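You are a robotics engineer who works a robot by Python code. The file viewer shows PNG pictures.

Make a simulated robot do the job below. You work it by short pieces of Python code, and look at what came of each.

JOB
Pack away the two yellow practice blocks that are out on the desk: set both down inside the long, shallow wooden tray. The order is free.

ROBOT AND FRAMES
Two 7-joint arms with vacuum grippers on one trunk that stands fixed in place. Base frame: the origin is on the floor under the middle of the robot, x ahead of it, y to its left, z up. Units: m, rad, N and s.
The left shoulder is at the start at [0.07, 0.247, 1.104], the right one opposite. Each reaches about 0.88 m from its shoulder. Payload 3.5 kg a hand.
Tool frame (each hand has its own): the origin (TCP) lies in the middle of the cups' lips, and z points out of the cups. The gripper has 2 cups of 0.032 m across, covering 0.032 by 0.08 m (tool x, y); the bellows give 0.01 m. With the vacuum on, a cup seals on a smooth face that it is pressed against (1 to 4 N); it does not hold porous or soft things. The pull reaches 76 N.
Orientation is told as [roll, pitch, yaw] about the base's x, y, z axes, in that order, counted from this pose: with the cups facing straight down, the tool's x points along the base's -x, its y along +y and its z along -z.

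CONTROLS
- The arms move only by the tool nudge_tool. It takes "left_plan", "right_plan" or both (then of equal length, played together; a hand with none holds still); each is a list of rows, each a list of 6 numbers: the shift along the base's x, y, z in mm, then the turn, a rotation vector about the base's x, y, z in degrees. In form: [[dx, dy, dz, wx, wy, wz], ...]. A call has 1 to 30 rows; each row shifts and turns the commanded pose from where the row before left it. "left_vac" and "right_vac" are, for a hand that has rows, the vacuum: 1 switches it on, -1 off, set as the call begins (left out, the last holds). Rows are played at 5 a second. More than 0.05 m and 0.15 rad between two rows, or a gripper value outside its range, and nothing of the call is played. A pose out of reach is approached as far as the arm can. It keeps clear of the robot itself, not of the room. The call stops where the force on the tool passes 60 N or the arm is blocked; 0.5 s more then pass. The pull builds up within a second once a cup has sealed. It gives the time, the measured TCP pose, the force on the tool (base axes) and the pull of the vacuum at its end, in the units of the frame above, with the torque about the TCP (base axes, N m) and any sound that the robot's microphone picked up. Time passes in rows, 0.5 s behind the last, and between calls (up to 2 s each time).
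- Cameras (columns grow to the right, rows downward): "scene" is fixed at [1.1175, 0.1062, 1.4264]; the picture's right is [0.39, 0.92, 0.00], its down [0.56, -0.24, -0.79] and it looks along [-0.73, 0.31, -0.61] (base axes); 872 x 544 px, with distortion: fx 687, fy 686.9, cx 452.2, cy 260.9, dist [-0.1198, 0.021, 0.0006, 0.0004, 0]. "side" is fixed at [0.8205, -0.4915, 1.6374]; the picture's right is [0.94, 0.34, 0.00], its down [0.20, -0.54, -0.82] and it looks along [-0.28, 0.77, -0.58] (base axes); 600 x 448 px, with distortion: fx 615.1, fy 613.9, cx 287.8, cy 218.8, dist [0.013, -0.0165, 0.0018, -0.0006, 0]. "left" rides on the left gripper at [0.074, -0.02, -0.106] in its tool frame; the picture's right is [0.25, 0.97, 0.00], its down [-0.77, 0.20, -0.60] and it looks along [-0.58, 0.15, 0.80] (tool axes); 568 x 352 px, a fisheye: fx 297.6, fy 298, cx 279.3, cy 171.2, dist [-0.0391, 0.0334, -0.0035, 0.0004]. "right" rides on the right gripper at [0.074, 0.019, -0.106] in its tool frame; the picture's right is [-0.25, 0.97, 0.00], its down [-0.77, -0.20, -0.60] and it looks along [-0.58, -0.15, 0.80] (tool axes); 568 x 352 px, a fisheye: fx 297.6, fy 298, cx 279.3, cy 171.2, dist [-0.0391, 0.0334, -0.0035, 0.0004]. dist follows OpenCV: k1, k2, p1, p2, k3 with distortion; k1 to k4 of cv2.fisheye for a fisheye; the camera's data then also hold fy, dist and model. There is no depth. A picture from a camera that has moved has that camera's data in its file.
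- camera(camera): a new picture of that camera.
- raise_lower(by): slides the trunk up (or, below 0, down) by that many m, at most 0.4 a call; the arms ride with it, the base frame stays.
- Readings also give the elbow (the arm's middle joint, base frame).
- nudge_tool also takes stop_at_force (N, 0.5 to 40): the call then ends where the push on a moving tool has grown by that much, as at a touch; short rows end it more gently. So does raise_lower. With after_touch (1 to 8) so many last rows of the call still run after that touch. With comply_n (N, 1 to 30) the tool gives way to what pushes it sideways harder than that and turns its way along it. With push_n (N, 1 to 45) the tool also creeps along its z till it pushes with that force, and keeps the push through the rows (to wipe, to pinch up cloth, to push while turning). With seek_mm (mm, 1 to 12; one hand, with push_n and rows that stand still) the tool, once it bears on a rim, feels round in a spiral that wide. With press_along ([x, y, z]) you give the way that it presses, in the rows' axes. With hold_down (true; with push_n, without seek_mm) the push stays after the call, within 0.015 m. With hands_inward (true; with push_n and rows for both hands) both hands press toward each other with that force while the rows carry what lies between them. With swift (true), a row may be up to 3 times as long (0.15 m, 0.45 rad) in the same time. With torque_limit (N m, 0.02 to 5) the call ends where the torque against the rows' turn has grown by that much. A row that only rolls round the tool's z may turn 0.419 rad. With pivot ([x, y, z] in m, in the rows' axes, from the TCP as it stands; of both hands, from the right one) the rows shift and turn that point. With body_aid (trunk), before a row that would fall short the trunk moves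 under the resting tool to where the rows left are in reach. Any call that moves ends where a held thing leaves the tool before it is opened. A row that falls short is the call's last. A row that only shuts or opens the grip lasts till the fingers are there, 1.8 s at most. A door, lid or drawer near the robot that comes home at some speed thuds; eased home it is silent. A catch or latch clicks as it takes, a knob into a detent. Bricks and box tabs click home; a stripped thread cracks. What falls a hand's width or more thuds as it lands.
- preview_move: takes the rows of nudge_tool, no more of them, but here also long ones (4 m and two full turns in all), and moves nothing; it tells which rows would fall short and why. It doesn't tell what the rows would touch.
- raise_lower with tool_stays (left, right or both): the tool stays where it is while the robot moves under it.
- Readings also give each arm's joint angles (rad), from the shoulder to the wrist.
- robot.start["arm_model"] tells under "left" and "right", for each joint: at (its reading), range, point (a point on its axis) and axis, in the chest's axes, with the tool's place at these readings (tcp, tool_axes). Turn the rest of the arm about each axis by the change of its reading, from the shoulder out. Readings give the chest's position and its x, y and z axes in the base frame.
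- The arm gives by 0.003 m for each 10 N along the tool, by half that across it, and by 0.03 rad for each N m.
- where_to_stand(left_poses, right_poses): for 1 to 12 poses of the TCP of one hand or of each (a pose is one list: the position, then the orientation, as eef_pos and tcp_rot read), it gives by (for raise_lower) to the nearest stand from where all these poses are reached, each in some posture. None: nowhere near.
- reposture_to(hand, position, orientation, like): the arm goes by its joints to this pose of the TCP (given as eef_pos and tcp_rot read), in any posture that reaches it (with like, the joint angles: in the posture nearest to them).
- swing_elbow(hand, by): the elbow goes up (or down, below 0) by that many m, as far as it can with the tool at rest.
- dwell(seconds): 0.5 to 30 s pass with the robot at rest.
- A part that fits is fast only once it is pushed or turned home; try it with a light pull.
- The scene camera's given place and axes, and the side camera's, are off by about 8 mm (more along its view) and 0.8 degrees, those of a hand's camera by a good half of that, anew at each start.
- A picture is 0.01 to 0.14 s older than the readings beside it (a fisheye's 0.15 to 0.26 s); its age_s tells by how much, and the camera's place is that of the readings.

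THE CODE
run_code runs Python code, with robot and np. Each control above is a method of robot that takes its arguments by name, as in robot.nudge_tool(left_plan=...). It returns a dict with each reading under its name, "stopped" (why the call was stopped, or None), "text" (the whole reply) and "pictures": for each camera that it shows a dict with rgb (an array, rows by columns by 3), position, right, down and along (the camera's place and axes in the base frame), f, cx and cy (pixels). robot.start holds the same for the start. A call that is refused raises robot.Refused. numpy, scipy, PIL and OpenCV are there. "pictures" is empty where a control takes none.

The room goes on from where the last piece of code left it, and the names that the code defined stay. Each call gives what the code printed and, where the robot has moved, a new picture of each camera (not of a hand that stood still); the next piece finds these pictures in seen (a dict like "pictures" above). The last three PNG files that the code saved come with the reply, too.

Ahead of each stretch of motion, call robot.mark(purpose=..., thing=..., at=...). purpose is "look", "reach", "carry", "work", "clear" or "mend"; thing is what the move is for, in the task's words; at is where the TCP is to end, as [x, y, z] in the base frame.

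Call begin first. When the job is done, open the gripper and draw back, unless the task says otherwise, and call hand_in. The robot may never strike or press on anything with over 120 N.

Request:
begin()

```text
The code runs in /workdir/runs/start0.
clock: 0.0
left_eef_pos: [0.3534, 0.5274, 1.0764]
left_tcp_rot: [0.0, 0.001, -0.001]
left_wrist_force: [0.3, 0.4, 0.6]
left_wrist_torque: [0.01, 0.01, 0.0]
left_pull: 0.0
left_joint angles: [2.571, -0.051, -1.285, 1.941, -0.915, -0.838, -0.464]
left_elbow: [0.2683, 0.2573, 1.399]
right_eef_pos: [0.4558, 0.0462, 1.0719]
right_tcp_rot: [0.0, -0.002, -0.001]
right_wrist_force: [-0.6, -0.1, 0.3]
right_wrist_torque: [-0.03, 0.0, -0.03]
right_pull: 0.1
right_joint angles: [2.55, -0.098, 1.0, 1.618, 0.806, -0.941, 0.234]
right_elbow: [0.2816, -0.1859, 1.3872]
trunk travel left (down, up): [-0.6, 0.24]
chest position: [0.0001, 0.0004, 1.1034]
chest axes: [[1.0, 0.0, -0.0001], [0.0, 1.0, -0.0002], [0.0001, 0.0002, 1.0]]
at 0 s; pictures: scene, right, left, side
```

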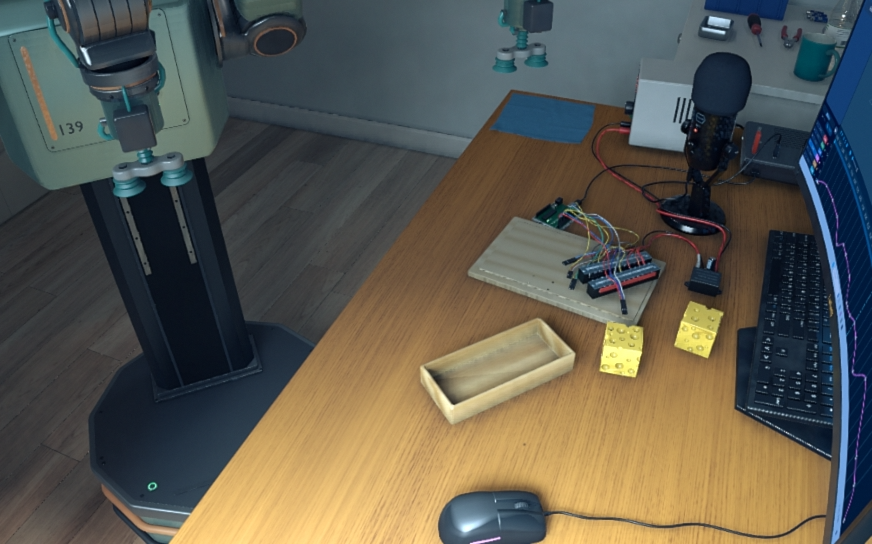

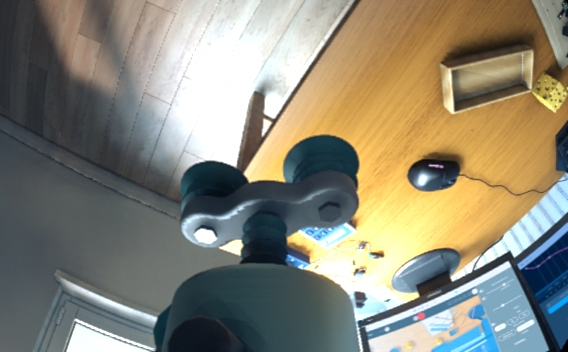

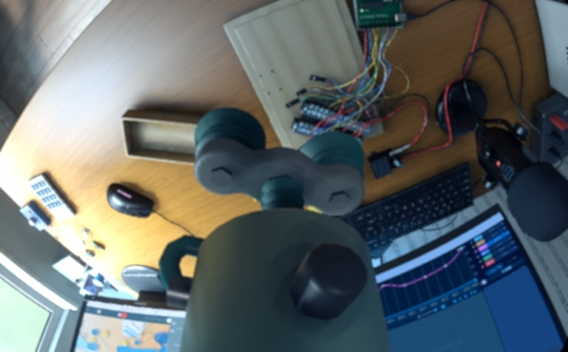

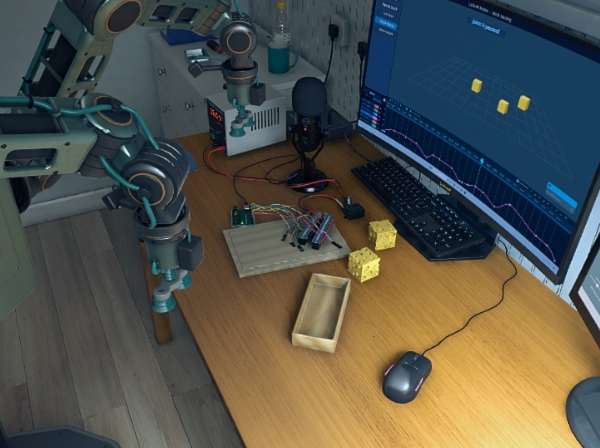

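```python
import cv2, os
from PIL import Image
print(robot.start.keys())
P=robot.start['pictures']
for k,v in P.items():
    print(k,{a:(b if a!='rgb' else b.shape) for a,b in v.items()})
def crop(img,box,s,name):
    x0,y0,x1,y1=box
    c=cv2.resize(img[y0:y1,x0:x1],None,fx=s,fy=s,interpolation=cv2.INTER_CUBIC)
    Image.fromarray(c).save(name)
crop(P['scene']['rgb'],(580,280,750,400),7,'a.png')
crop(P['side']['rgb'],(280,205,420,365),6,'b.png')
crop(P['scene']['rgb'],(400,300,600,440),6,'c.png')
print(robot.start['arm_model'])
print(robot.start['text'])
```

```text
dict_keys(['stopped', 'text', 'clock', 'left_eef_pos', 'left_tcp_rot', 'left_wrist_force', 'left_wrist_torque', 'left_pull', 'left_joint angles', 'left_elbow', 'right_eef_pos', 'right_tcp_rot', 'right_wrist_force', 'right_wrist_torque', 'right_pull', 'right_joint angles', 'right_elbow', 'trunk travel left (down, up)', 'chest position', 'chest axes', 'pictures', 'arm_model'])
scene {'position': array([1.1175, 0.1062, 1.4264]), 'right': array([0.3897, 0.9209, 0.    ]), 'down': array([ 0.5624, -0.238 , -0.7919]), 'along': array([-0.7292,  0.3086, -0.6107]), 'f': 687.0, 'cx': 452.2, 'cy': 260.9, 'fy': 686.9, 'dist': array([-0.1198,  0.021 ,  0.0006,  0.0004,  0.    ]), 'model': 'radial', 'age_s': 0.03, 'rgb': (544, 872, 3)}
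right {'position': array([0.3822, 0.0668, 1.1786]), 'right': array([ 2.541e-01,  9.671e-01, -2.000e-04]), 'down': array([ 0.77  , -0.2022,  0.6051]), 'along': array([ 0.5851, -0.154 , -0.7962]), 'f': 297.6, 'cx': 279.3, 'cy': 171.2, 'fy': 298.0, 'dist': array([-0.0391,  0.0334, -0.0035,  0.0004]), 'model': 'fisheye', 'age_s': 0.23, 'rgb': (352, 568, 3)}
left {'position': array([0.2802, 0.5078, 1.1828]), 'right': array([-2.529e-01,  9.675e-01,  2.000e-04]), 'down': array([0.7707, 0.2015, 0.6045]), 'along': array([ 0.5847,  0.1529, -0.7967]), 'f': 297.6, 'cx': 279.3, 'cy': 171.2, 'fy': 298.0, 'dist': array([-0.0391,  0.0334, -0.0035,  0.0004]), 'model': 'fisheye', 'age_s': 0.189, 'rgb': (352, 568, 3)}
side {'position': array([ 0.8205, -0.4915,  1.6374]), 'right': array([0.9389, 0.3441, 0.    ]), 'down': array([ 0.1983, -0.5412, -0.8172]), 'along': array([-0.2812,  0.7673, -0.5764]), 'f': 615.1, 'cx': 287.8, 'cy': 218.8, 'fy': 613.9, 'dist': array([ 0.013 , -0.0165,  0.0018, -0.0006,  0.    ]), 'model': 'radial', 'age_s': 0.048, 'rgb': (448, 600, 3)}
{'left': {'at': [2.57157, -0.04992, -1.28456, 1.94081, -0.91368, -0.83828, -0.46478], 'range': [[-1.15192, 2.96706], [-0.40143, 2.56563], [-2.56563, 2.56563], [0.03491, 2.51327], [-1.46608, 1.46608], [-2.00713, 2.00713], [-3.00197, 3.00197]], 'point': [[0.0699, 0.174, 0.0001], [0.0699, 0.2465, 0.0001], [0.1276, 0.2412, 0.0902], [0.2705, 0.2584, 0.2971], [0.3022, 0.5011, 0.2156], [0.3538, 0.527, 0.1637], [0.3538, 0.527, 0.1087]], 'axis': [[0.0, -1.0, -0.0002], [-0.842, -0.0001, 0.5395], [-0.5388, 0.0501, -0.8409], [-0.8001, 0.282, 0.5294], [0.5977, 0.2997, 0.7436], [0.4483, -0.8939, -0.0001], [-0.0001, -0.0002, 1.0]], 'slides': [False, False, False, False, False, False, False], 'tcp': [0.3538, 0.527, -0.0263], 'tool_axes': [[-1.0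, -0.0001, -0.0001], [-0.0001, 1.0, 0.0002], [0.0001, 0.0002, -1.0]]}, 'right': {'at': [2.54975, -0.09791, 0.99972, 1.61705, 0.80582, -0.94038, 0.23422], 'range': [[-1.15192, 2.96706], [-0.40143, 2.56563], [-2.56563, 2.56563], [0.03491, 2.51327], [-1.46608, 1.46608], [-2.00713, 2.00713], [-3.00197, 3.00197]], 'point': [[0.0699, -0.1744, 0.0001], [0.0699, -0.2469, 0.0], [0.1293, -0.2364, 0.0886], [0.2807, -0.186, 0.2836], [0.3949, 0.0313, 0.2044], [0.456, 0.0459, 0.1587], [0.456, 0.0459, 0.1037]], 'axis': [[0.0, -1.0, -0.0002], [0.83, 0.0001, -0.5578], [0.5551, 0.0977, 0.826], [-0.7278, 0.5379, 0.4255], [-0.5731, -0.1363, -0.8081], [0.2323, -0.9727, -0.0007], [0.0002, 0.0007, -1.0]], 'slides': [False, False, False, False, False, False, False], 'tcp': [0.456, 0.046, -0.0313], 'tool_axes': [[-1.0, -0.0002, -0.0002], [-0.0002, 1.0, 0.0007], [0.0002, 0.0007, -1.0]]}}
clock: 0.0
left_eef_pos: [0.3534, 0.5274, 1.0764]
left_tcp_rot: [0.0, 0.001, -0.001]
left_wrist_force: [0.3, 0.4, 0.6]
left_wrist_torque: [0.01, 0.01, 0.0]
left_pull: 0.0
left_joint angles: [2.571, -0.051, -1.285, 1.941, -0.915, -0.838, -0.464]
left_elbow: [0.2683, 0.2573, 1.399]
right_eef_pos: [0.4558, 0.0462, 1.0719]
right_tcp_rot: [0.0, -0.002, -0.001]
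right_wrist_force: [-0.6, -0.1, 0.3]
right_wrist_torque: [-0.03, 0.0, -0.03]
right_pull: 0.1
right_joint angles: [2.55, -0.098, 1.0, 1.618, 0.806, -0.941, 0.234]
right_elbow: [0.2816, -0.1859, 1.3872]
trunk travel left (down, up): [-0.6, 0.24]
chest position: [0.0001, 0.0004, 1.1034]
chest axes: [[1.0, 0.0, -0.0001], [0.0, 1.0, -0.0002], [0.0001, 0.0002, 1.0]]
at 0 s; pictures: a.png, b.png, c.png
```

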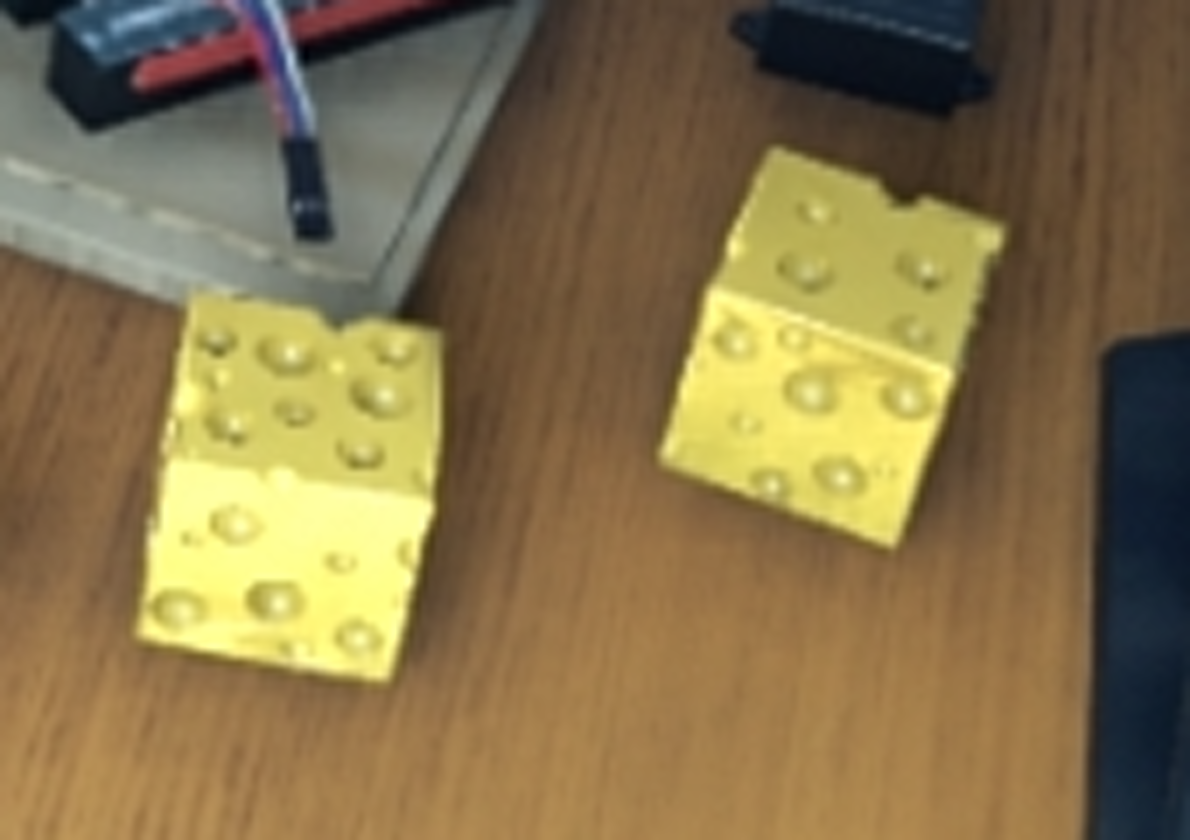

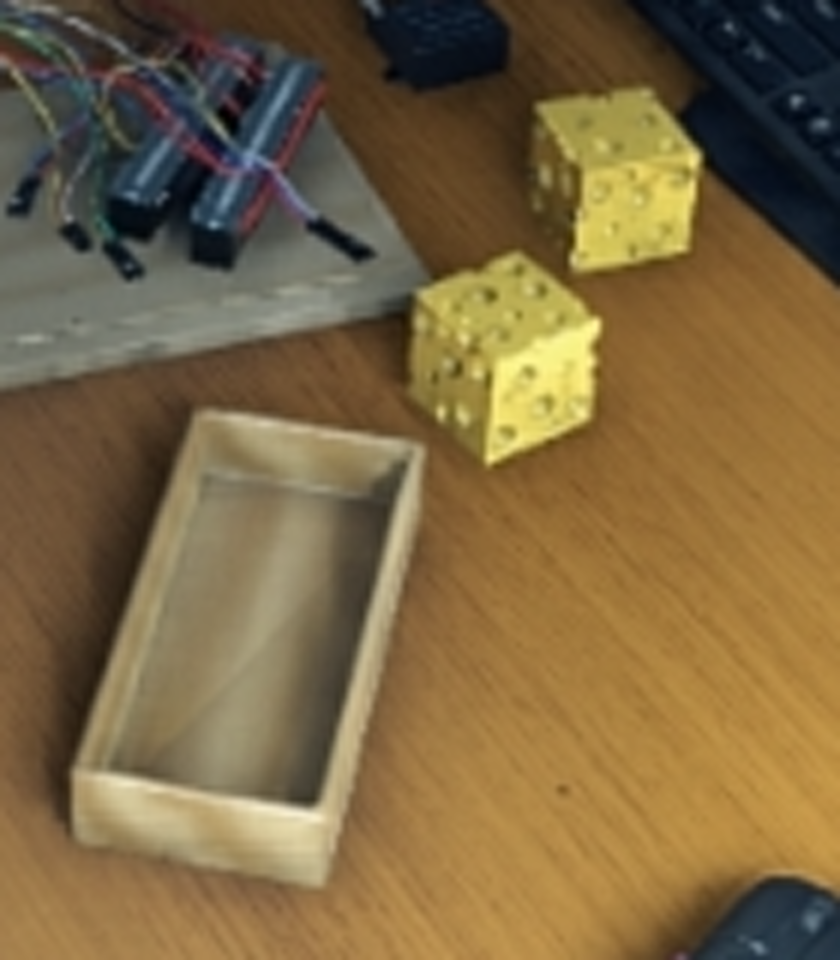

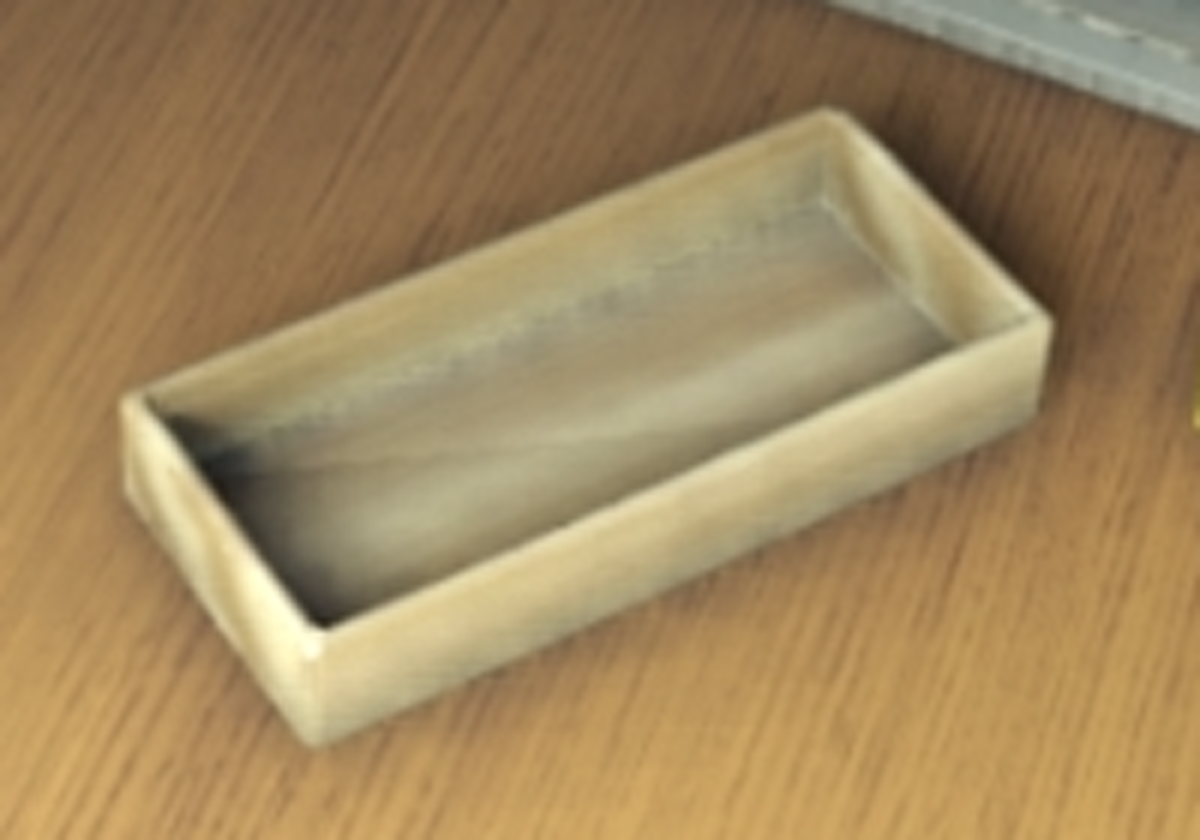

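```python
def ray(cam,uv):
    K=np.array([[cam['f'],0,cam['cx']],[0,cam['fy'],cam['cy']],[0,0,1.]])
    p=np.array(uv,float).reshape(-1,1,2)
    if cam['model']=='fisheye': n=cv2.fisheye.undistortPoints(p,K,np.array(cam['dist'],float))
    else: n=cv2.undistortPoints(p,K,np.array(cam['dist'],float))
    n=n.reshape(2)
    d=n[0]*cam['right']+n[1]*cam['down']+cam['along']
    return np.array(cam['position'],float),d/np.linalg.norm(d)
def proj(cam,X):
    X=np.atleast_2d(np.array(X,float))-cam['position']
    c=np.stack([X@cam['right'],X@cam['down'],X@cam['along']],1)
    K=np.array([[cam['f'],0,cam['cx']],[0,cam['fy'],cam['cy']],[0,0,1.]])
    if cam['model']=='fisheye': u,_=cv2.fisheye.projectPoints(c.reshape(-1,1,3),np.zeros(3),np.zeros(3),K,np.array(cam['dist'],float))
    else: u,_=cv2.projectPoints(c.reshape(-1,1,3),np.zeros(3),np.zeros(3),K,np.array(cam['dist'],float))
    return u.reshape(-1,2)
def tri(rs):
    A=np.zeros((3,3));b=np.zeros(3)
    for o,d in rs:
        M=np.eye(3)-np.outer(d,d);A+=M;b+=M@o
    X=np.linalg.solve(A,b)
    return X,[float(np.linalg.norm(np.cross(X-o,d))) for o,d in rs]
def onz(cam,uv,z):
    o,d=ray(cam,uv);return o+d*(z-o[2])/d[2]
def cp(box0,s,p): return (box0[0]+(p[0]+.5)/s-.5, box0[1]+(p[1]+.5)/s-.5)
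a=lambda *p:cp((580,280),7,p); b=lambda *p:cp((280,205),6,p); c=lambda *p:cp((400,300),6,p)
pts={
'A_t_nearleft':(a(167,460),b(491,361)),
'A_t_nearright':(a(434,499),b(601,319)),
'A_t_farright':(a(443,330),b(522,251)),
'A_t_farleft':(a(192,291),b(413,294)),
'A_b_nl':(a(137,637),b(487,466)),
'A_b_nr':(a(389,685),b(594,418)),
'B_t_nl':(a(709,287),b(582,167)),
'B_t_nr':(a(953,372),b(702,154)),
'B_t_fr':(a(1006,226),b(649,88)),
'B_t_fl':(a(775,146),b(533,102)),
'B_b_nl':(a(659,461),b(574,272)),
'B_b_nr':(a(894,549),b(691,253)),
'T_t_1':(c(122,400),b(73,768)),
'T_t_2':(c(318,645),b(331,815)),
'T_t_3':(c(1054,318),b(425,444)),
'T_t_4':(c(829,106),b(197,409)),
'T_b_1':(c(125,492),b(75,838)),
'T_b_2':(c(314,749),b(323,887)),
}
for k,(u,v) in pts.items():
    X,e=tri([ray(P['scene'],u),ray(P['side'],v)]);print(k,X.round(4),np.round(e,4))
crop(P['right']['rgb'],(420,20,568,140),8,'a.png')
crop(P['left']['rgb'],(100,80,400,240),4,'b.png')
```

```text
A_t_nearleft [0.6134 0.5306 0.7956] [0.0058 0.0058]
A_t_nearright [0.6445 0.5679 0.7972] [0.0072 0.0072]
A_t_farright [0.6083 0.5951 0.7988] [0.0069 0.0069]
A_t_farleft [0.5763 0.5599 0.7953] [0.0065 0.0065]
A_b_nl [0.6147 0.5305 0.7477] [0.007 0.007]
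A_b_nr [0.6462 0.5667 0.7505] [0.0065 0.0065]
B_t_nl [0.6182 0.651  0.7997] [0.0054 0.0054]
B_t_nr [0.6589 0.6768 0.8006] [0.0071 0.0071]
B_t_fr [0.63   0.7141 0.8003] [0.0073 0.0073]
B_t_fl [0.5894 0.6898 0.7985] [0.0063 0.0063]
B_b_nl [0.6187 0.6502 0.7513] [0.0071 0.0071]
B_b_nr [0.6591 0.6764 0.7529] [0.0074 0.0074]
T_t_1 [0.5347 0.3063 0.7753] [0.0043 0.0043]
T_t_2 [0.6171 0.3166 0.7763] [0.0065 0.0065]
T_t_3 [0.5981 0.4991 0.7789] [0.0071 0.0071]
T_t_4 [0.5168 0.4875 0.7792] [0.0059 0.0059]
T_b_1 [0.5354 0.3055 0.7456] [0.0053 0.0053]
T_b_2 [0.616  0.3163 0.7427] [0.0061 0.0061]
at 0 s; pictures: a.png, b.png
```

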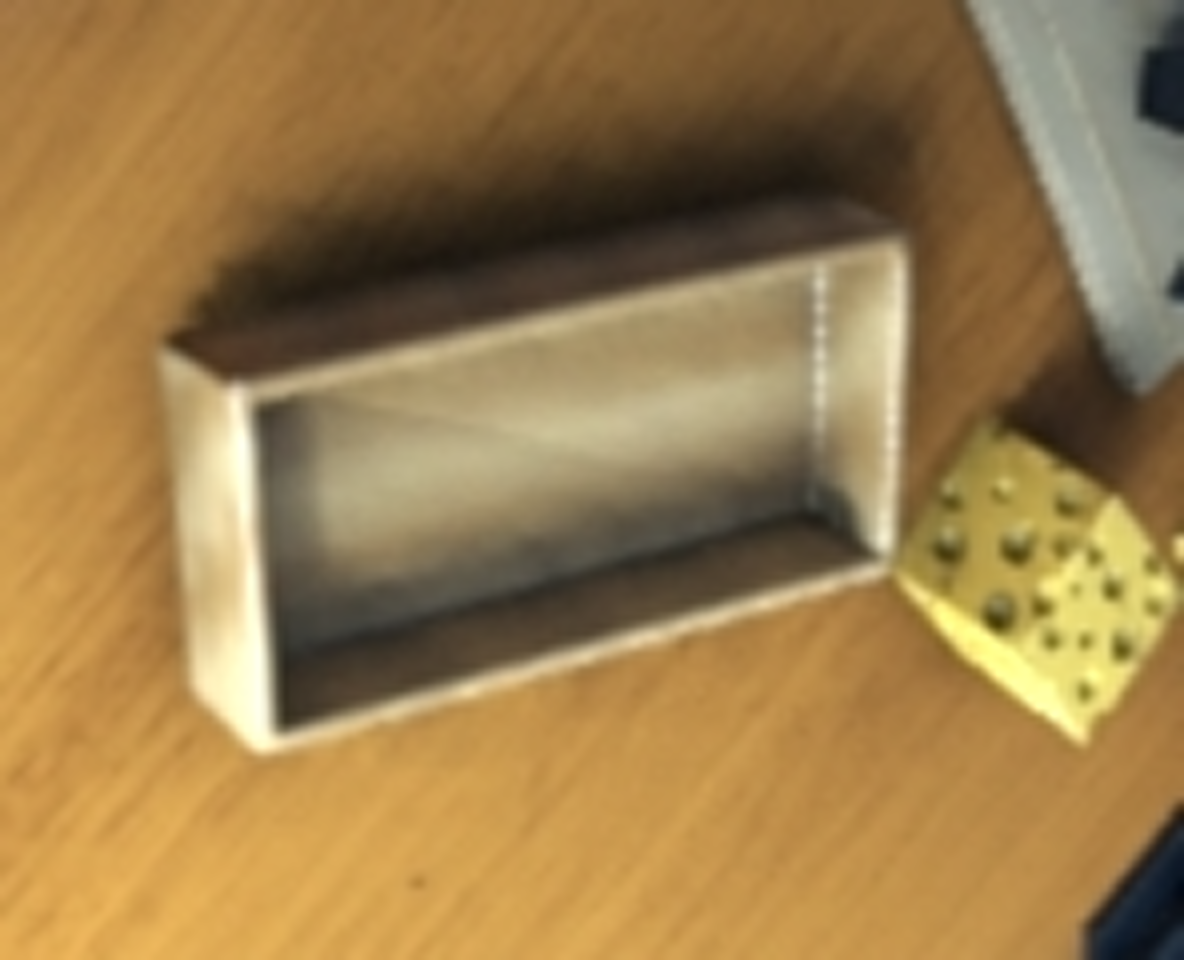

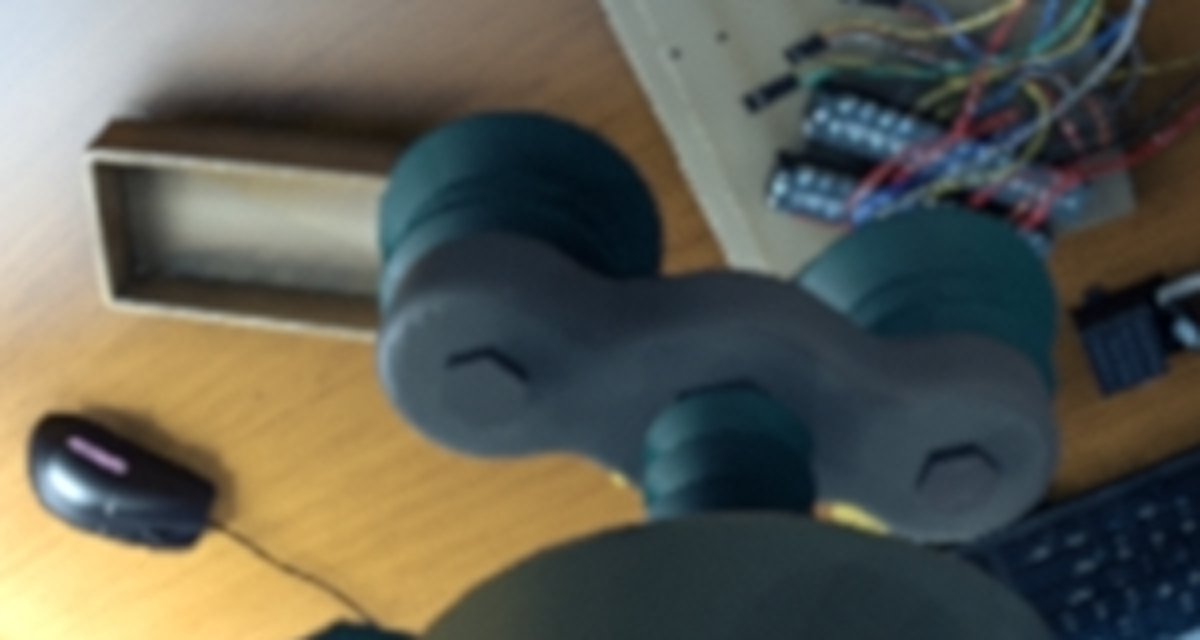

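```python
from scipy.spatial.transform import Rotation as Rot
R0=np.diag([-1.,1,-1])
def Rtool(rpy): return Rot.from_euler('xyz',rpy).as_matrix()@R0
def cupcirc(pos,rpy,r=0.016,n=48):
    R=Rtool(rpy);t=np.linspace(0,2*np.pi,n)
    return [np.array(pos)+(R@np.stack([r*np.cos(t),s*0.024+r*np.sin(t),0*t])).T for s in (-1,1)]
def over(cam,box,s,lines,name=None,col=(255,0,0)):
    x0,y0,x1,y1=box
    c=cv2.resize(cam['rgb'][y0:y1,x0:x1],None,fx=s,fy=s,interpolation=cv2.INTER_CUBIC).copy()
    for L in lines:
        u=(proj(cam,L)-[x0,y0]+.5)*s-.5
        cv2.polylines(c,[np.round(u*16).astype(np.int32)],False,col,1,cv2.LINE_AA,4)
    if name: Image.fromarray(c).save(name)
    return c
S=robot.start
Lc=cupcirc(S['left_eef_pos'],S['left_tcp_rot']);Rc=cupcirc(S['right_eef_pos'],S['right_tcp_rot'])
i1=over(P['scene'],(480,20,570,90),8,Lc);i2=over(P['scene'],(105,140,195,210),8,Rc)
Image.fromarray(np.hstack([i1,i2])).save('a.png')
i1=over(P['side'],(205,90,275,150),10,Lc);i2=over(P['side'],(135,265,205,325),10,Rc)
Image.fromarray(np.hstack([i1,i2])).save('b.png')
i1=over(P['left'],(170,90,390,230),4,Lc);i2=over(P['right'],(170,120,390,260),4,Rc)
Image.fromarray(np.vstack([i1,i2])).save('c.png')
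```

```text
at 0 s; pictures: a.png, b.png, c.png
```

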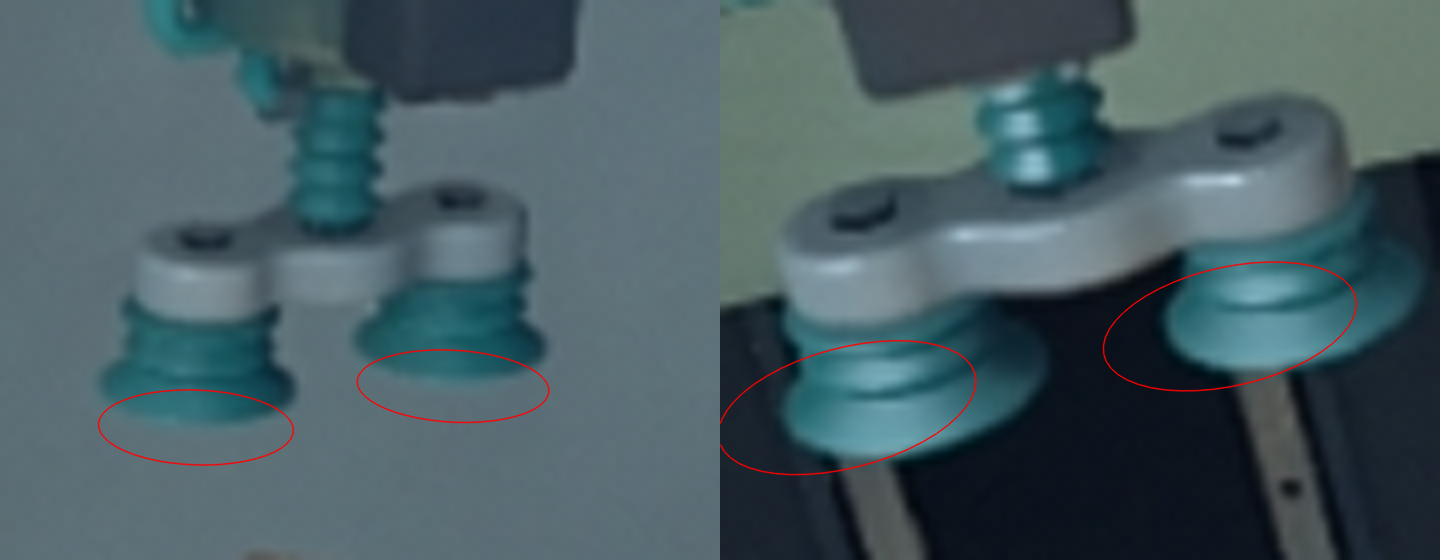

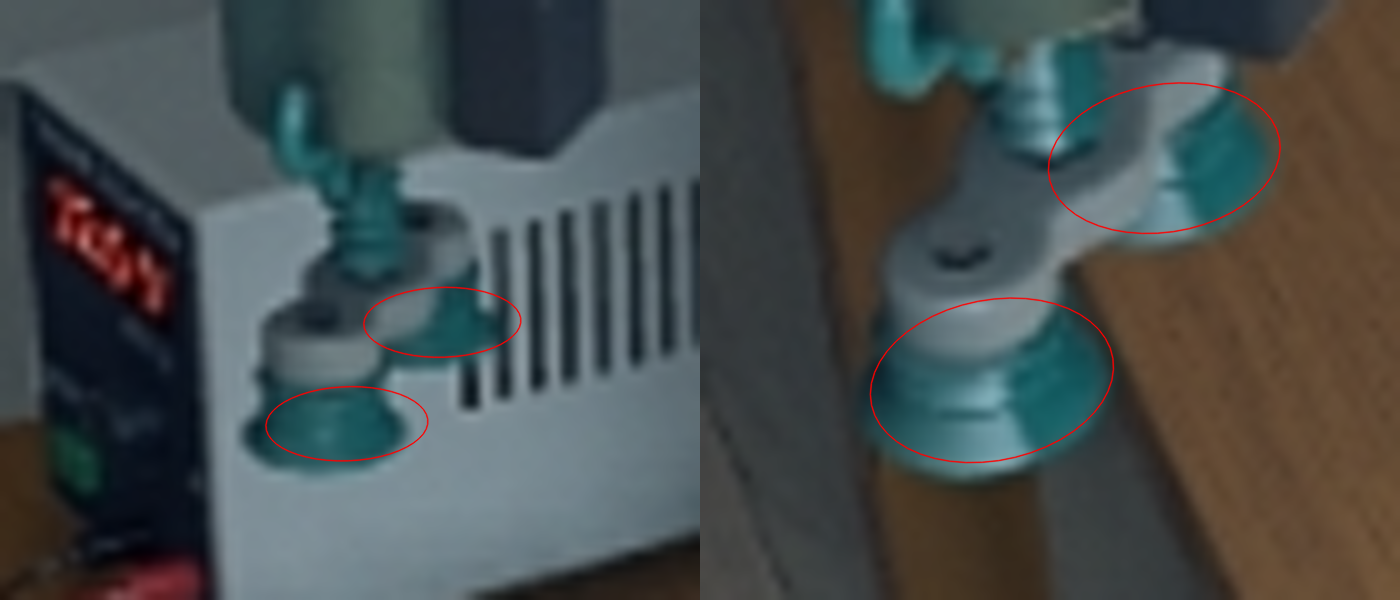

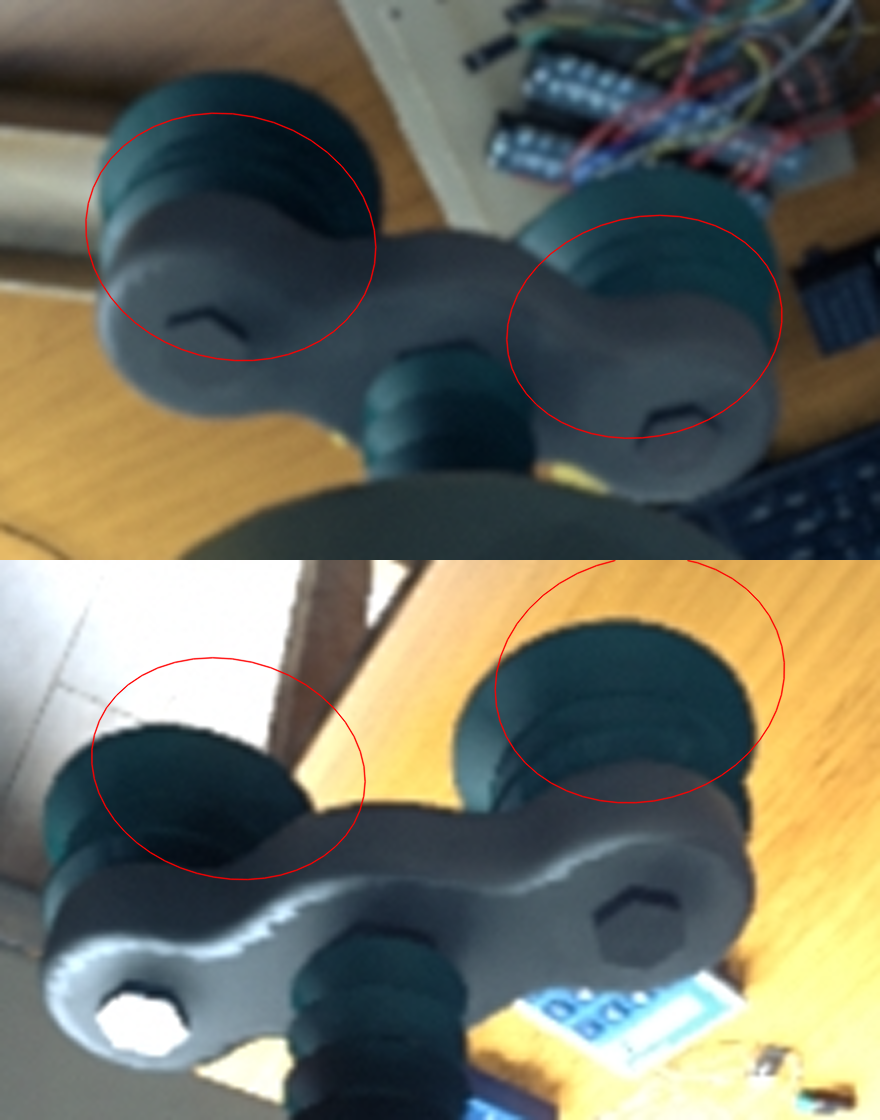

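```python
crop(P['scene']['rgb'],(455,185,735,345),5,'a.png')
crop(P['side']['rgb'],(210,190,380,290),8,'b.png')
crop(P['left']['rgb'],(210,0,430,190),6,'c.png')
```

```text
at 0 s; pictures: a.png, b.png, c.png
```

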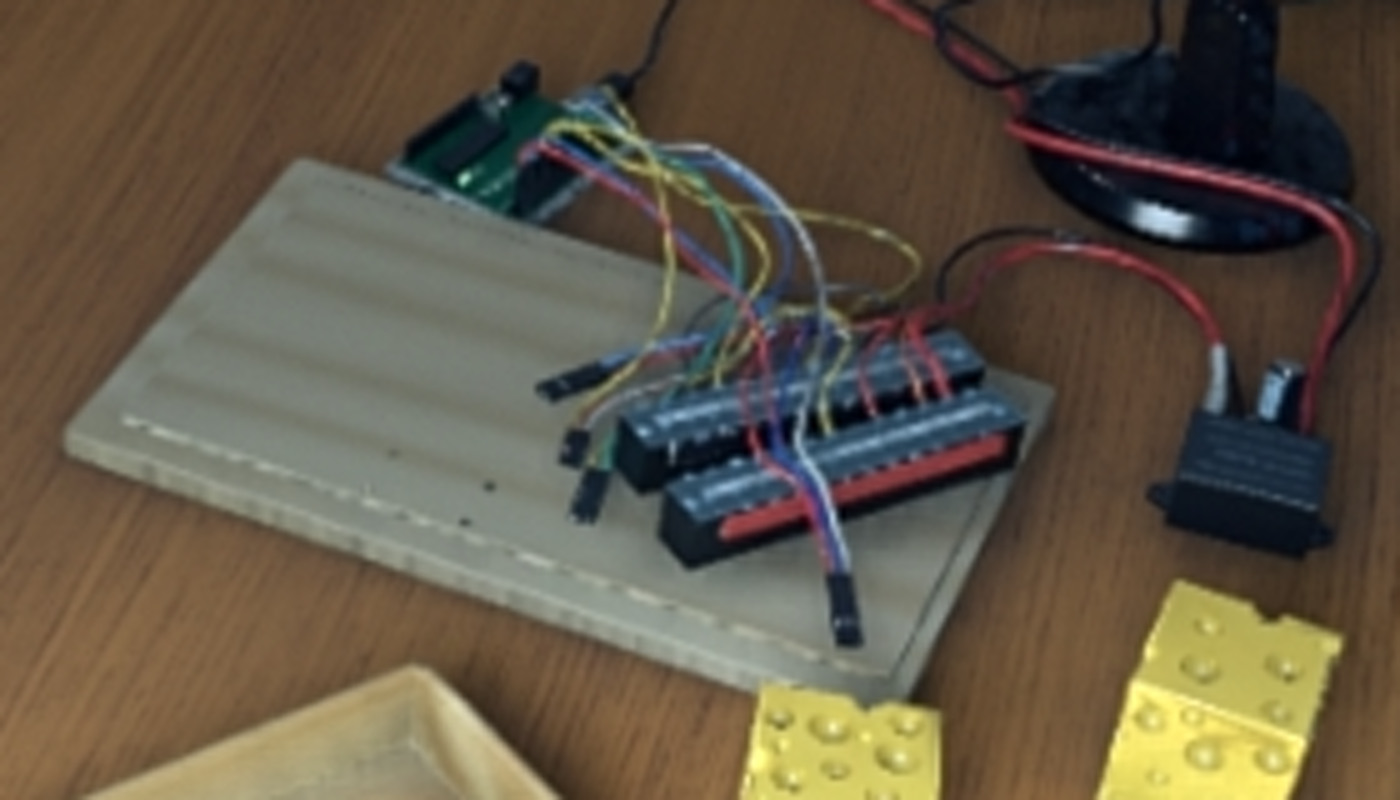

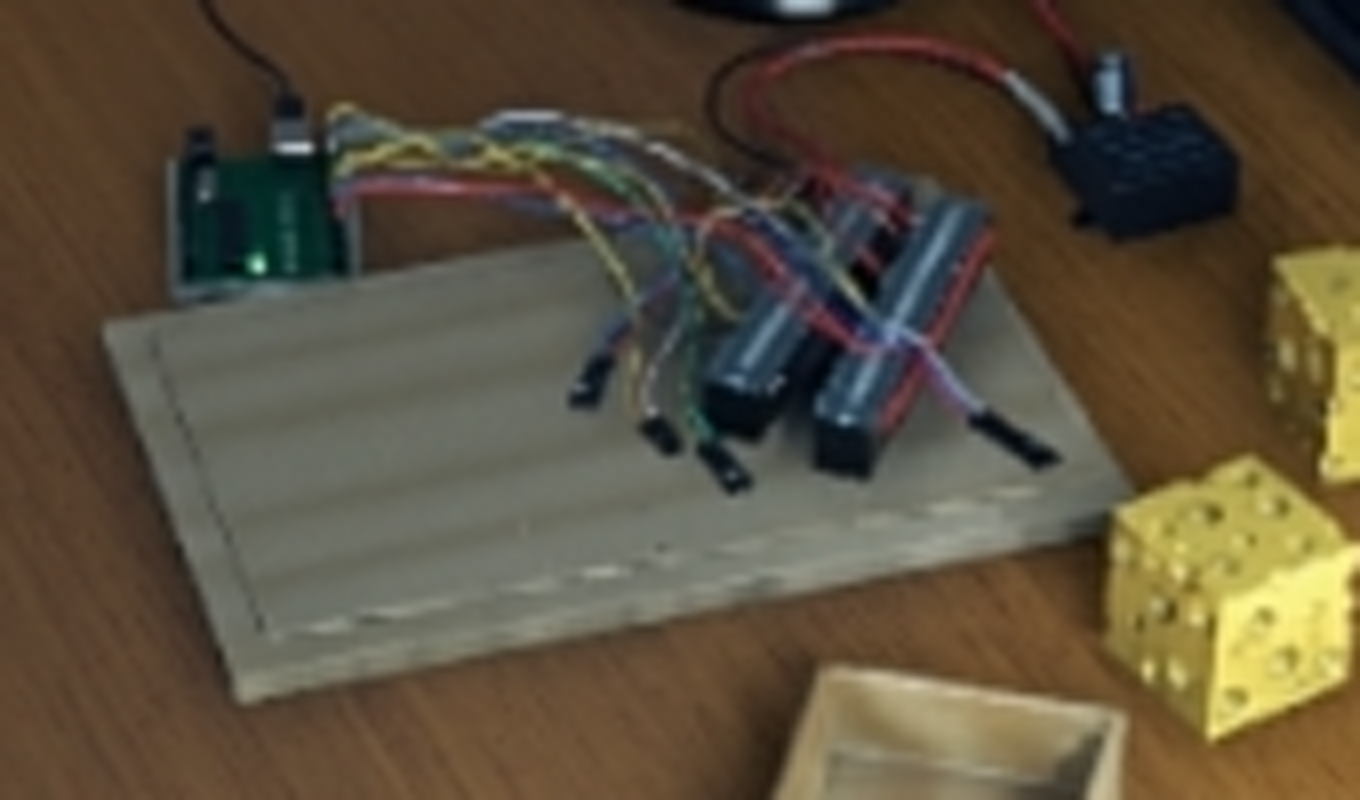

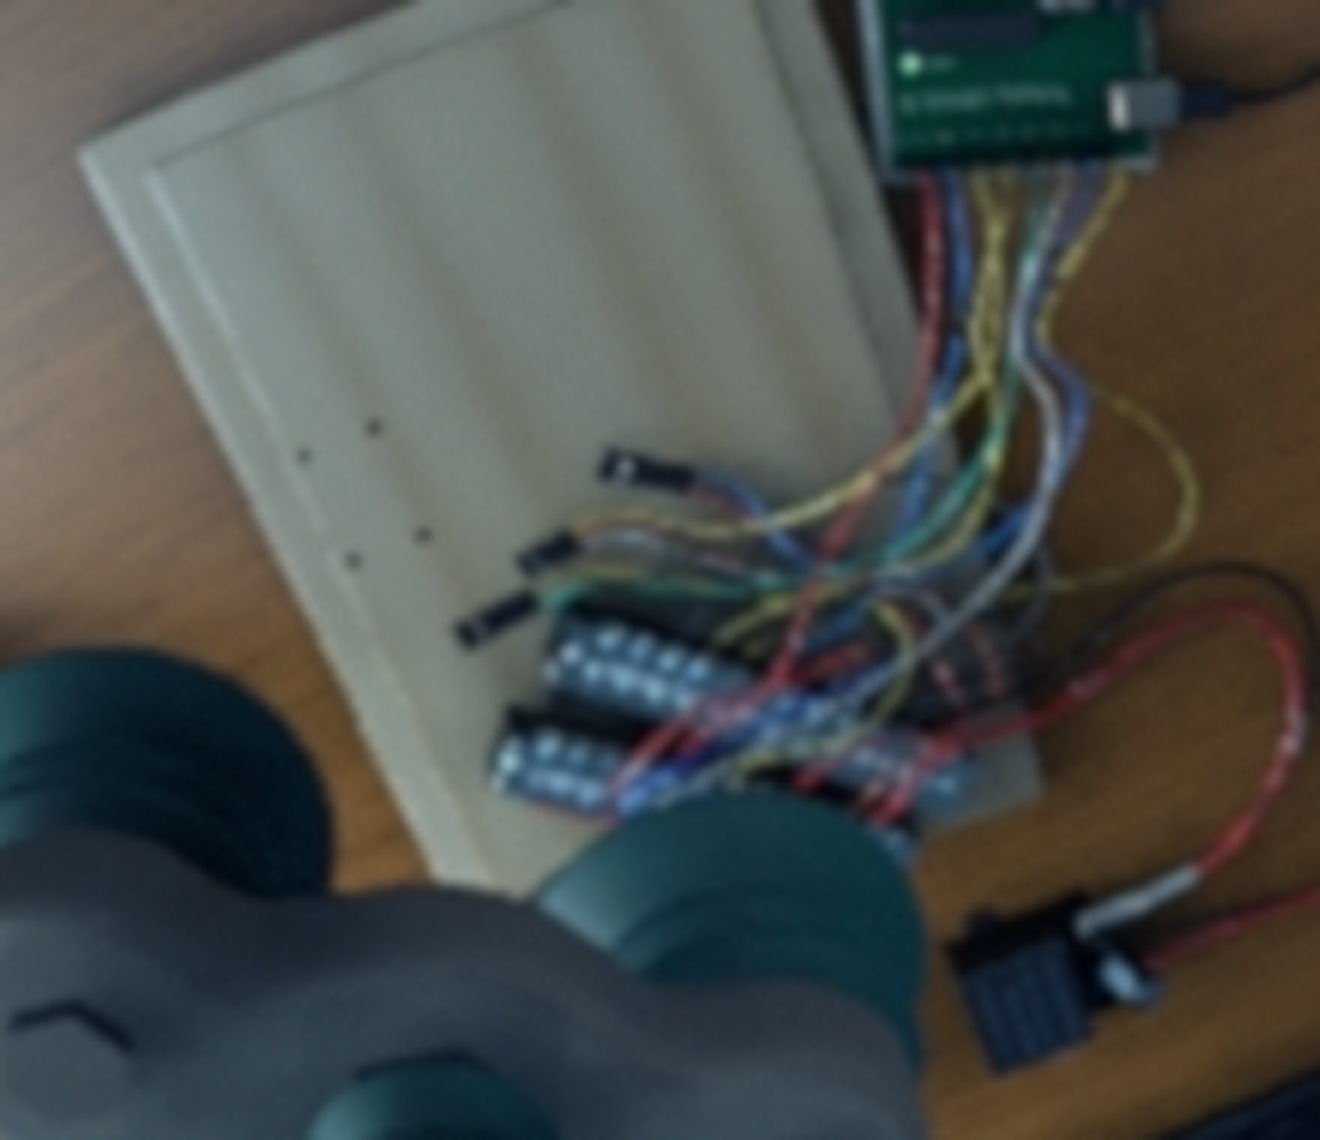

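```python
from scipy.optimize import least_squares
def adj(cam,p):
    M=np.stack([cam['right'],cam['down'],cam['along']],1)
    U,_,Vt=np.linalg.svd(M);M=U@Vt
    M2=M@Rot.from_rotvec(p[3:]).as_matrix()
    o=dict(cam);o['position']=np.array(cam['position'])+M@p[:3]
    o['right'],o['down'],o['along']=M2.T
    return o
sa=lambda *p:cp((455,185),5,p); sb=lambda *p:cp((210,190),8,p); sc=lambda *p:cp((210,0),6,p)
ra=lambda *p:cp((420,20),8,p); lb=lambda *p:cp((100,80),4,p)
obs=[] # (cam,point,uv,sigma)
for k,(u,v) in pts.items():
    obs+= [('scene',k,u,.6),('side',k,v,.6)]
obs+=[('scene','T_b_3',c(1038,415),.7),
('right','T_t_1',ra(236,385),.7),('right','T_t_2',ra(262,755),.7),('right','T_t_3',ra(893,572),.7),('right','T_t_4',ra(908,233),.7),('right','T_b_1',ra(160,347),.7),('right','T_b_2',ra(191,695),.7),('right','T_b_4',ra(838,193),1),
('right','A_t_nearright',ra(1086,747),.7),('right','A_t_farleft',ra(1117,494),.7),('right','A_b_fl',ra(988,416),.8),('right','A_b_nl',ra(892,574),1),
('left','T_t_1',lb(87,152),.7),('left','T_t_2',lb(108,305),.7),('left','T_b_1',lb(113,119),1),
('scene','led',sa(464,177),.5),('side','led',sb(257,264),.5),('left','led',sc(910,63),.5),
('scene','d1',sa(489,486),.5),('left','d1',sc(423,535),.5),
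('scene','d2',sa(465,521),.5),('left','d2',sc(352,560),.5),('side','d2',sb(662,547),.7),
('scene','d3',sa(393,453),.6),('left','d3',sc(375,428),.5),
('scene','bc1',sa(64,436),1),('side','bc1',sb(236,682),1),('left','bc1',sc(80,152),1),
('scene','bc2',sa(300,157),1),('side','bc2',sb(102,325),1),
('scene','bc3',sa(1055,385),1),('left','bc3',sc(1042,795),1),
('side','knot',b(563,790),.5),('right','knot',ra(417,881),.5),('left','knot',lb(258,398),.7),('scene','knot',(524,444),1),
]
free=['led','d1','d2','d3','bc1','bc2','bc3','knot']
X0={k:tri([ray(P[cn],u) for cn,kk,u,s in obs if kk==k])[0] for k in free}
print(X0)
# known cup centres : (cam,X,uv,sigma)
def cupc(hand,s,r=S): return np.array(r[hand+'_eef_pos'])+Rtool(r[hand+'_tcp_rot'])@[0,s*.024,0]
known=[]
for cn,h,s,off,sc_ in [('scene','left',-1,(2,-41),8),('scene','left',1,(-2,-41),8),('scene','right',-1,(68,-14),8),('scene','right',1,(65,-17),8),('side','left',-1,(-22,11),10),('side','right',-1,(-4,18),10),('side','right',1,(-5,18),10)]:
    X=cupc(h,s);known.append((cn,X,proj(P[cn],X)[0]+np.array(off)/sc_,.5))
l4=lambda *p:cp((170,90),4,p); r4=lambda x,y:cp((170,120),4,(x,y-560))
rim=[('left',-1,[l4(100,190),l4(113,143),l4(150,97),l4(220,71),l4(290,83),l4(345,121),l4(375,168),l4(382,205)]),
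('left',1,[l4(520,238),l4(570,192),l4(650,167),l4(720,181),l4(765,225),l4(778,275)]),
('right',-1,[r4(45,820),r4(62,770),r4(110,733),r4(165,724),r4(230,737),r4(285,769),r4(312,806)]),
('right',1,[r4(465,805),r4(454,750),r4(480,680),r4(545,632),r4(615,620),r4(690,640),r4(740,688),r4(755,735)])]
def box(x,y,yaw,L,W,z0,z1):
    R=Rot.from_euler('z',yaw).as_matrix()
    return {(i,j,k):R@[i*L/2,j*W/2,0]+[x,y,z1 if k else z0] for i in(-1,1) for j in(-1,1) for k in(0,1)}
def model(q):
    z,s,hh=q[0:3];D={}
    for n,o in(('A',3),('B',6)):
        Bx=box(q[o],q[o+1],q[o+2],s,s,z,z+hh)
        for nm,ij in dict(nl=(-1,-1),nr=(1,-1),fr=(1,1),fl=(-1,1)).items():
            D[f'{n}_t_{nm}']=Bx[ij+(1,)];D[f'{n}_b_{nm}']=Bx[ij+(0,)]
    for l,sn in dict(nearleft='nl',nearright='nr',farright='fr',farleft='fl').items(): D['A_t_'+l]=D['A_t_'+sn]
    Bx=box(q[9],q[10],q[11],q[12],q[13],z,z+q[14])
    for nm,ij in {1:(-1,-1),2:(1,-1),3:(1,1),4:(-1,1)}.items():
        D[f'T_t_{nm}']=Bx[ij+(1,)];D[f'T_b_{nm}']=Bx[ij+(0,)]
    for i,k in enumerate(free): D[k]=q[15+3*i:18+3*i]
    return D
cn_=['scene','side','left','right']
pri=np.concatenate([[.005,.005,.008,.009,.009,.009]]*2+[[.003,.003,.005,.005,.005,.005]]*2)
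Pall=dict(P); camkey={k:k for k in P}
def res(x,show=False):
    par={k:x[6*i:6*i+6] for i,k in enumerate(cn_)}
    C={k:adj(Pall[k],par[camkey[k]]) for k in Pall}
    D=model(x[24:]);r=[x[:24]/pri]
    for cn,k,u,s in obs:
        e=proj(C[cn],D[k])[0]-u;r.append(e/s)
        if show and np.abs(e).max()>1:print(cn,k,e.round(2))
    for cn,X,u,s in known:
        e=proj(C[cn],X)[0]-u;r.append(e/s)
        if show:print('cup',cn,e.round(2))
    for h,s,us in rim:
        X=cupc(h,s);e=np.array([np.linalg.norm(onz(C[h],u,X[2])-X)-.016 for u in us]);r.append(e/.0006)
        if show:print('rim',h,(e*1000).round(2))
    r.append([(D['knot'][2]-x[24])/.0003])
    return np.concatenate(r)
q0=np.concatenate([[.75,.048,.048,.61,.563,.86,.624,.683,.57,.567,.402,.11,.083,.183,.032]]+[X0[k] for k in free])
sol=least_squares(res,np.concatenate([np.zeros(24),q0]),loss='soft_l1',x_scale=.01)
x=sol.x;res(x,True);print(sol.cost,len(sol.fun))
print(x[:24].reshape(4,6).round(4));print(x[24:39].round(4))
cov=np.linalg.inv(sol.jac.T@sol.jac);print(np.sqrt(np.diag(cov))[24:39].round(4))
```

```text
{'led': array([0.28810299, 0.62995153, 0.76101636]), 'd1': array([0.43801959, 0.55362814, 0.7684497 ]), 'd2': array([0.45149959, 0.53798303, 0.76335361]), 'd3': array([0.41309497, 0.5346984 , 0.76910331]), 'bc1': array([0.36143996, 0.44812995, 0.75898599]), 'bc2': array([0.25571969, 0.58567195, 0.76058894]), 'bc3': array([0.46524603, 0.74253929, 0.76656643]), 'knot': array([0.68420195, 0.37389329, 0.75050964])}
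side B_t_nl [0.31 1.21]
scene T_t_2 [-0.91  1.43]
right T_b_4 [-2.26 -0.19]
cup scene [0.11 0.2 ]
cup scene [ 0.03 -0.14]
cup scene [0.11 0.03]
cup scene [-0.22 -0.12]
cup side [0.18 0.2 ]
cup side [ 0.   -0.06]
cup side [-0.13 -0.16]
rim left [ 0.17 -0.41 -0.32 -0.11 -0.24 -0.36 -0.18  0.02]
rim left [0.42 0.12 0.31 0.37 0.14 0.33]
rim right [ 0.14 -0.15 -0.05 -0.1  -0.15  0.09 -0.01]
rim right [ 0.19 -0.13  0.13  0.31  0.15 -0.06  0.03  0.46]
32.88930421482479 212
[[-0.0102  0.0059 -0.01   -0.0025  0.0054  0.0158]
 [-0.0011 -0.0017 -0.0031 -0.0001  0.0035  0.0063]
 [-0.0002  0.0046 -0.0043 -0.0062 -0.0025  0.0007]
 [ 0.0036 -0.0064  0.0027  0.0061  0.0074 -0.0001]]
[0.7496 0.0483 0.0476 0.6184 0.5554 0.8963 0.6321 0.6772 0.6177 0.5734
 0.3935 0.1018 0.0822 0.186  0.0307]
[0.0016 0.0004 0.0006 0.0013 0.0017 0.0108 0.0013 0.0021 0.0124 0.0013
 0.0012 0.004  0.0006 0.001  0.0008]
at 0 s; pictures: none, as the robot has not moved
```

```python
par={k:x[6*i:6*i+6] for i,k in enumerate(cn_)}
C={k:adj(P[k],par[k]) for k in P}
for n,u,v in [('mictop',(722,53),(310,77)),('monBL',(799,163),(357,125)),('wire',sa(700,148),sb(530,116)),('conn',sa(848,640),sb(1048,460)),('wire2',sa(800,440),sb(890,330))]:
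    print(n,*[np.round(t,3) for t in tri([ray(C['scene'],u),ray(C['side'],v)])])
print('monBR',onz(C['side'],(558,285),0.86))
q=x[24:39].copy()
A=np.array([q[3],q[4],q[0]+q[2]]);B=np.array([q[6],q[7],q[0]+q[2]])
def tcp_for(cup,yaw,s): return np.array(cup)-Rtool([0,0,yaw])@[0,s*.024,0]
for nm,X in(('A',A),('B',B)):
  for yw in (0,-25,-50,25):
    p=tcp_for(X,np.radians(yw),1)
    print(nm,yw,p.round(3),robot.where_to_stand(left_poses=[list(p)+[0,0,np.radians(yw)]])['text'])
    d=(p-np.array(S['left_eef_pos']))*1000
    print('   ',robot.preview_move(left_plan=[list(d)+[0,0,yw]])['text'])
```

```text
mictop [0.392 0.85  1.063] [0.002 0.002]
monBL [0.488 0.974 0.895] [0. 0.]
wire [0.367 0.672 0.804] [0. 0.]
conn [0.551 0.609 0.764] [0. 0.]
wire2 [0.497 0.624 0.79 ] [0.002 0.002]
monBR [1.00237302 0.51342744 0.86      ]
A 0 [0.618 0.531 0.797] by: -0.1
    every row is in reach
A -25 [0.608 0.534 0.797] by: -0.1
    every row is in reach
A -50 [0.6   0.54  0.797] by: -0.1
    every row is in reach
A 25 [0.629 0.534 0.797] by: -0.1
    every row is in reach
B 0 [0.632 0.653 0.797] by: None
    left hand would fall short: row 1 (row 1: the arm is stretched; short by 0.012 m and 0.0 rad; the last pose is in reach with the trunk moved by -0.1 m; with body_aid the robot looks for a place from which the rows are in reach)
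B -25 [0.622 0.655 0.797] by: None
    left hand would fall short: row 1 (row 1: the arm is stretched; short by 0.004 m and 0.0 rad; the last pose is in reach with the trunk moved by -0.05 m; with body_aid the robot looks for a place from which the rows are in reach)
B -50 [0.614 0.662 0.797] by: None
    every row is in reach
B 25 [0.642 0.655 0.797] by: None
    left hand would fall short: row 1 (row 1: the arm is stretched; short by 0.023 m and 0.017 rad; no clear posture reaches the last pose from here; it does with the tool turned by [0.489, -0.175, 0.0] rad about the base axes; with body_aid the robot looks for a place from which the rows are in reach)
at 0 s; pictures: scene, side
```

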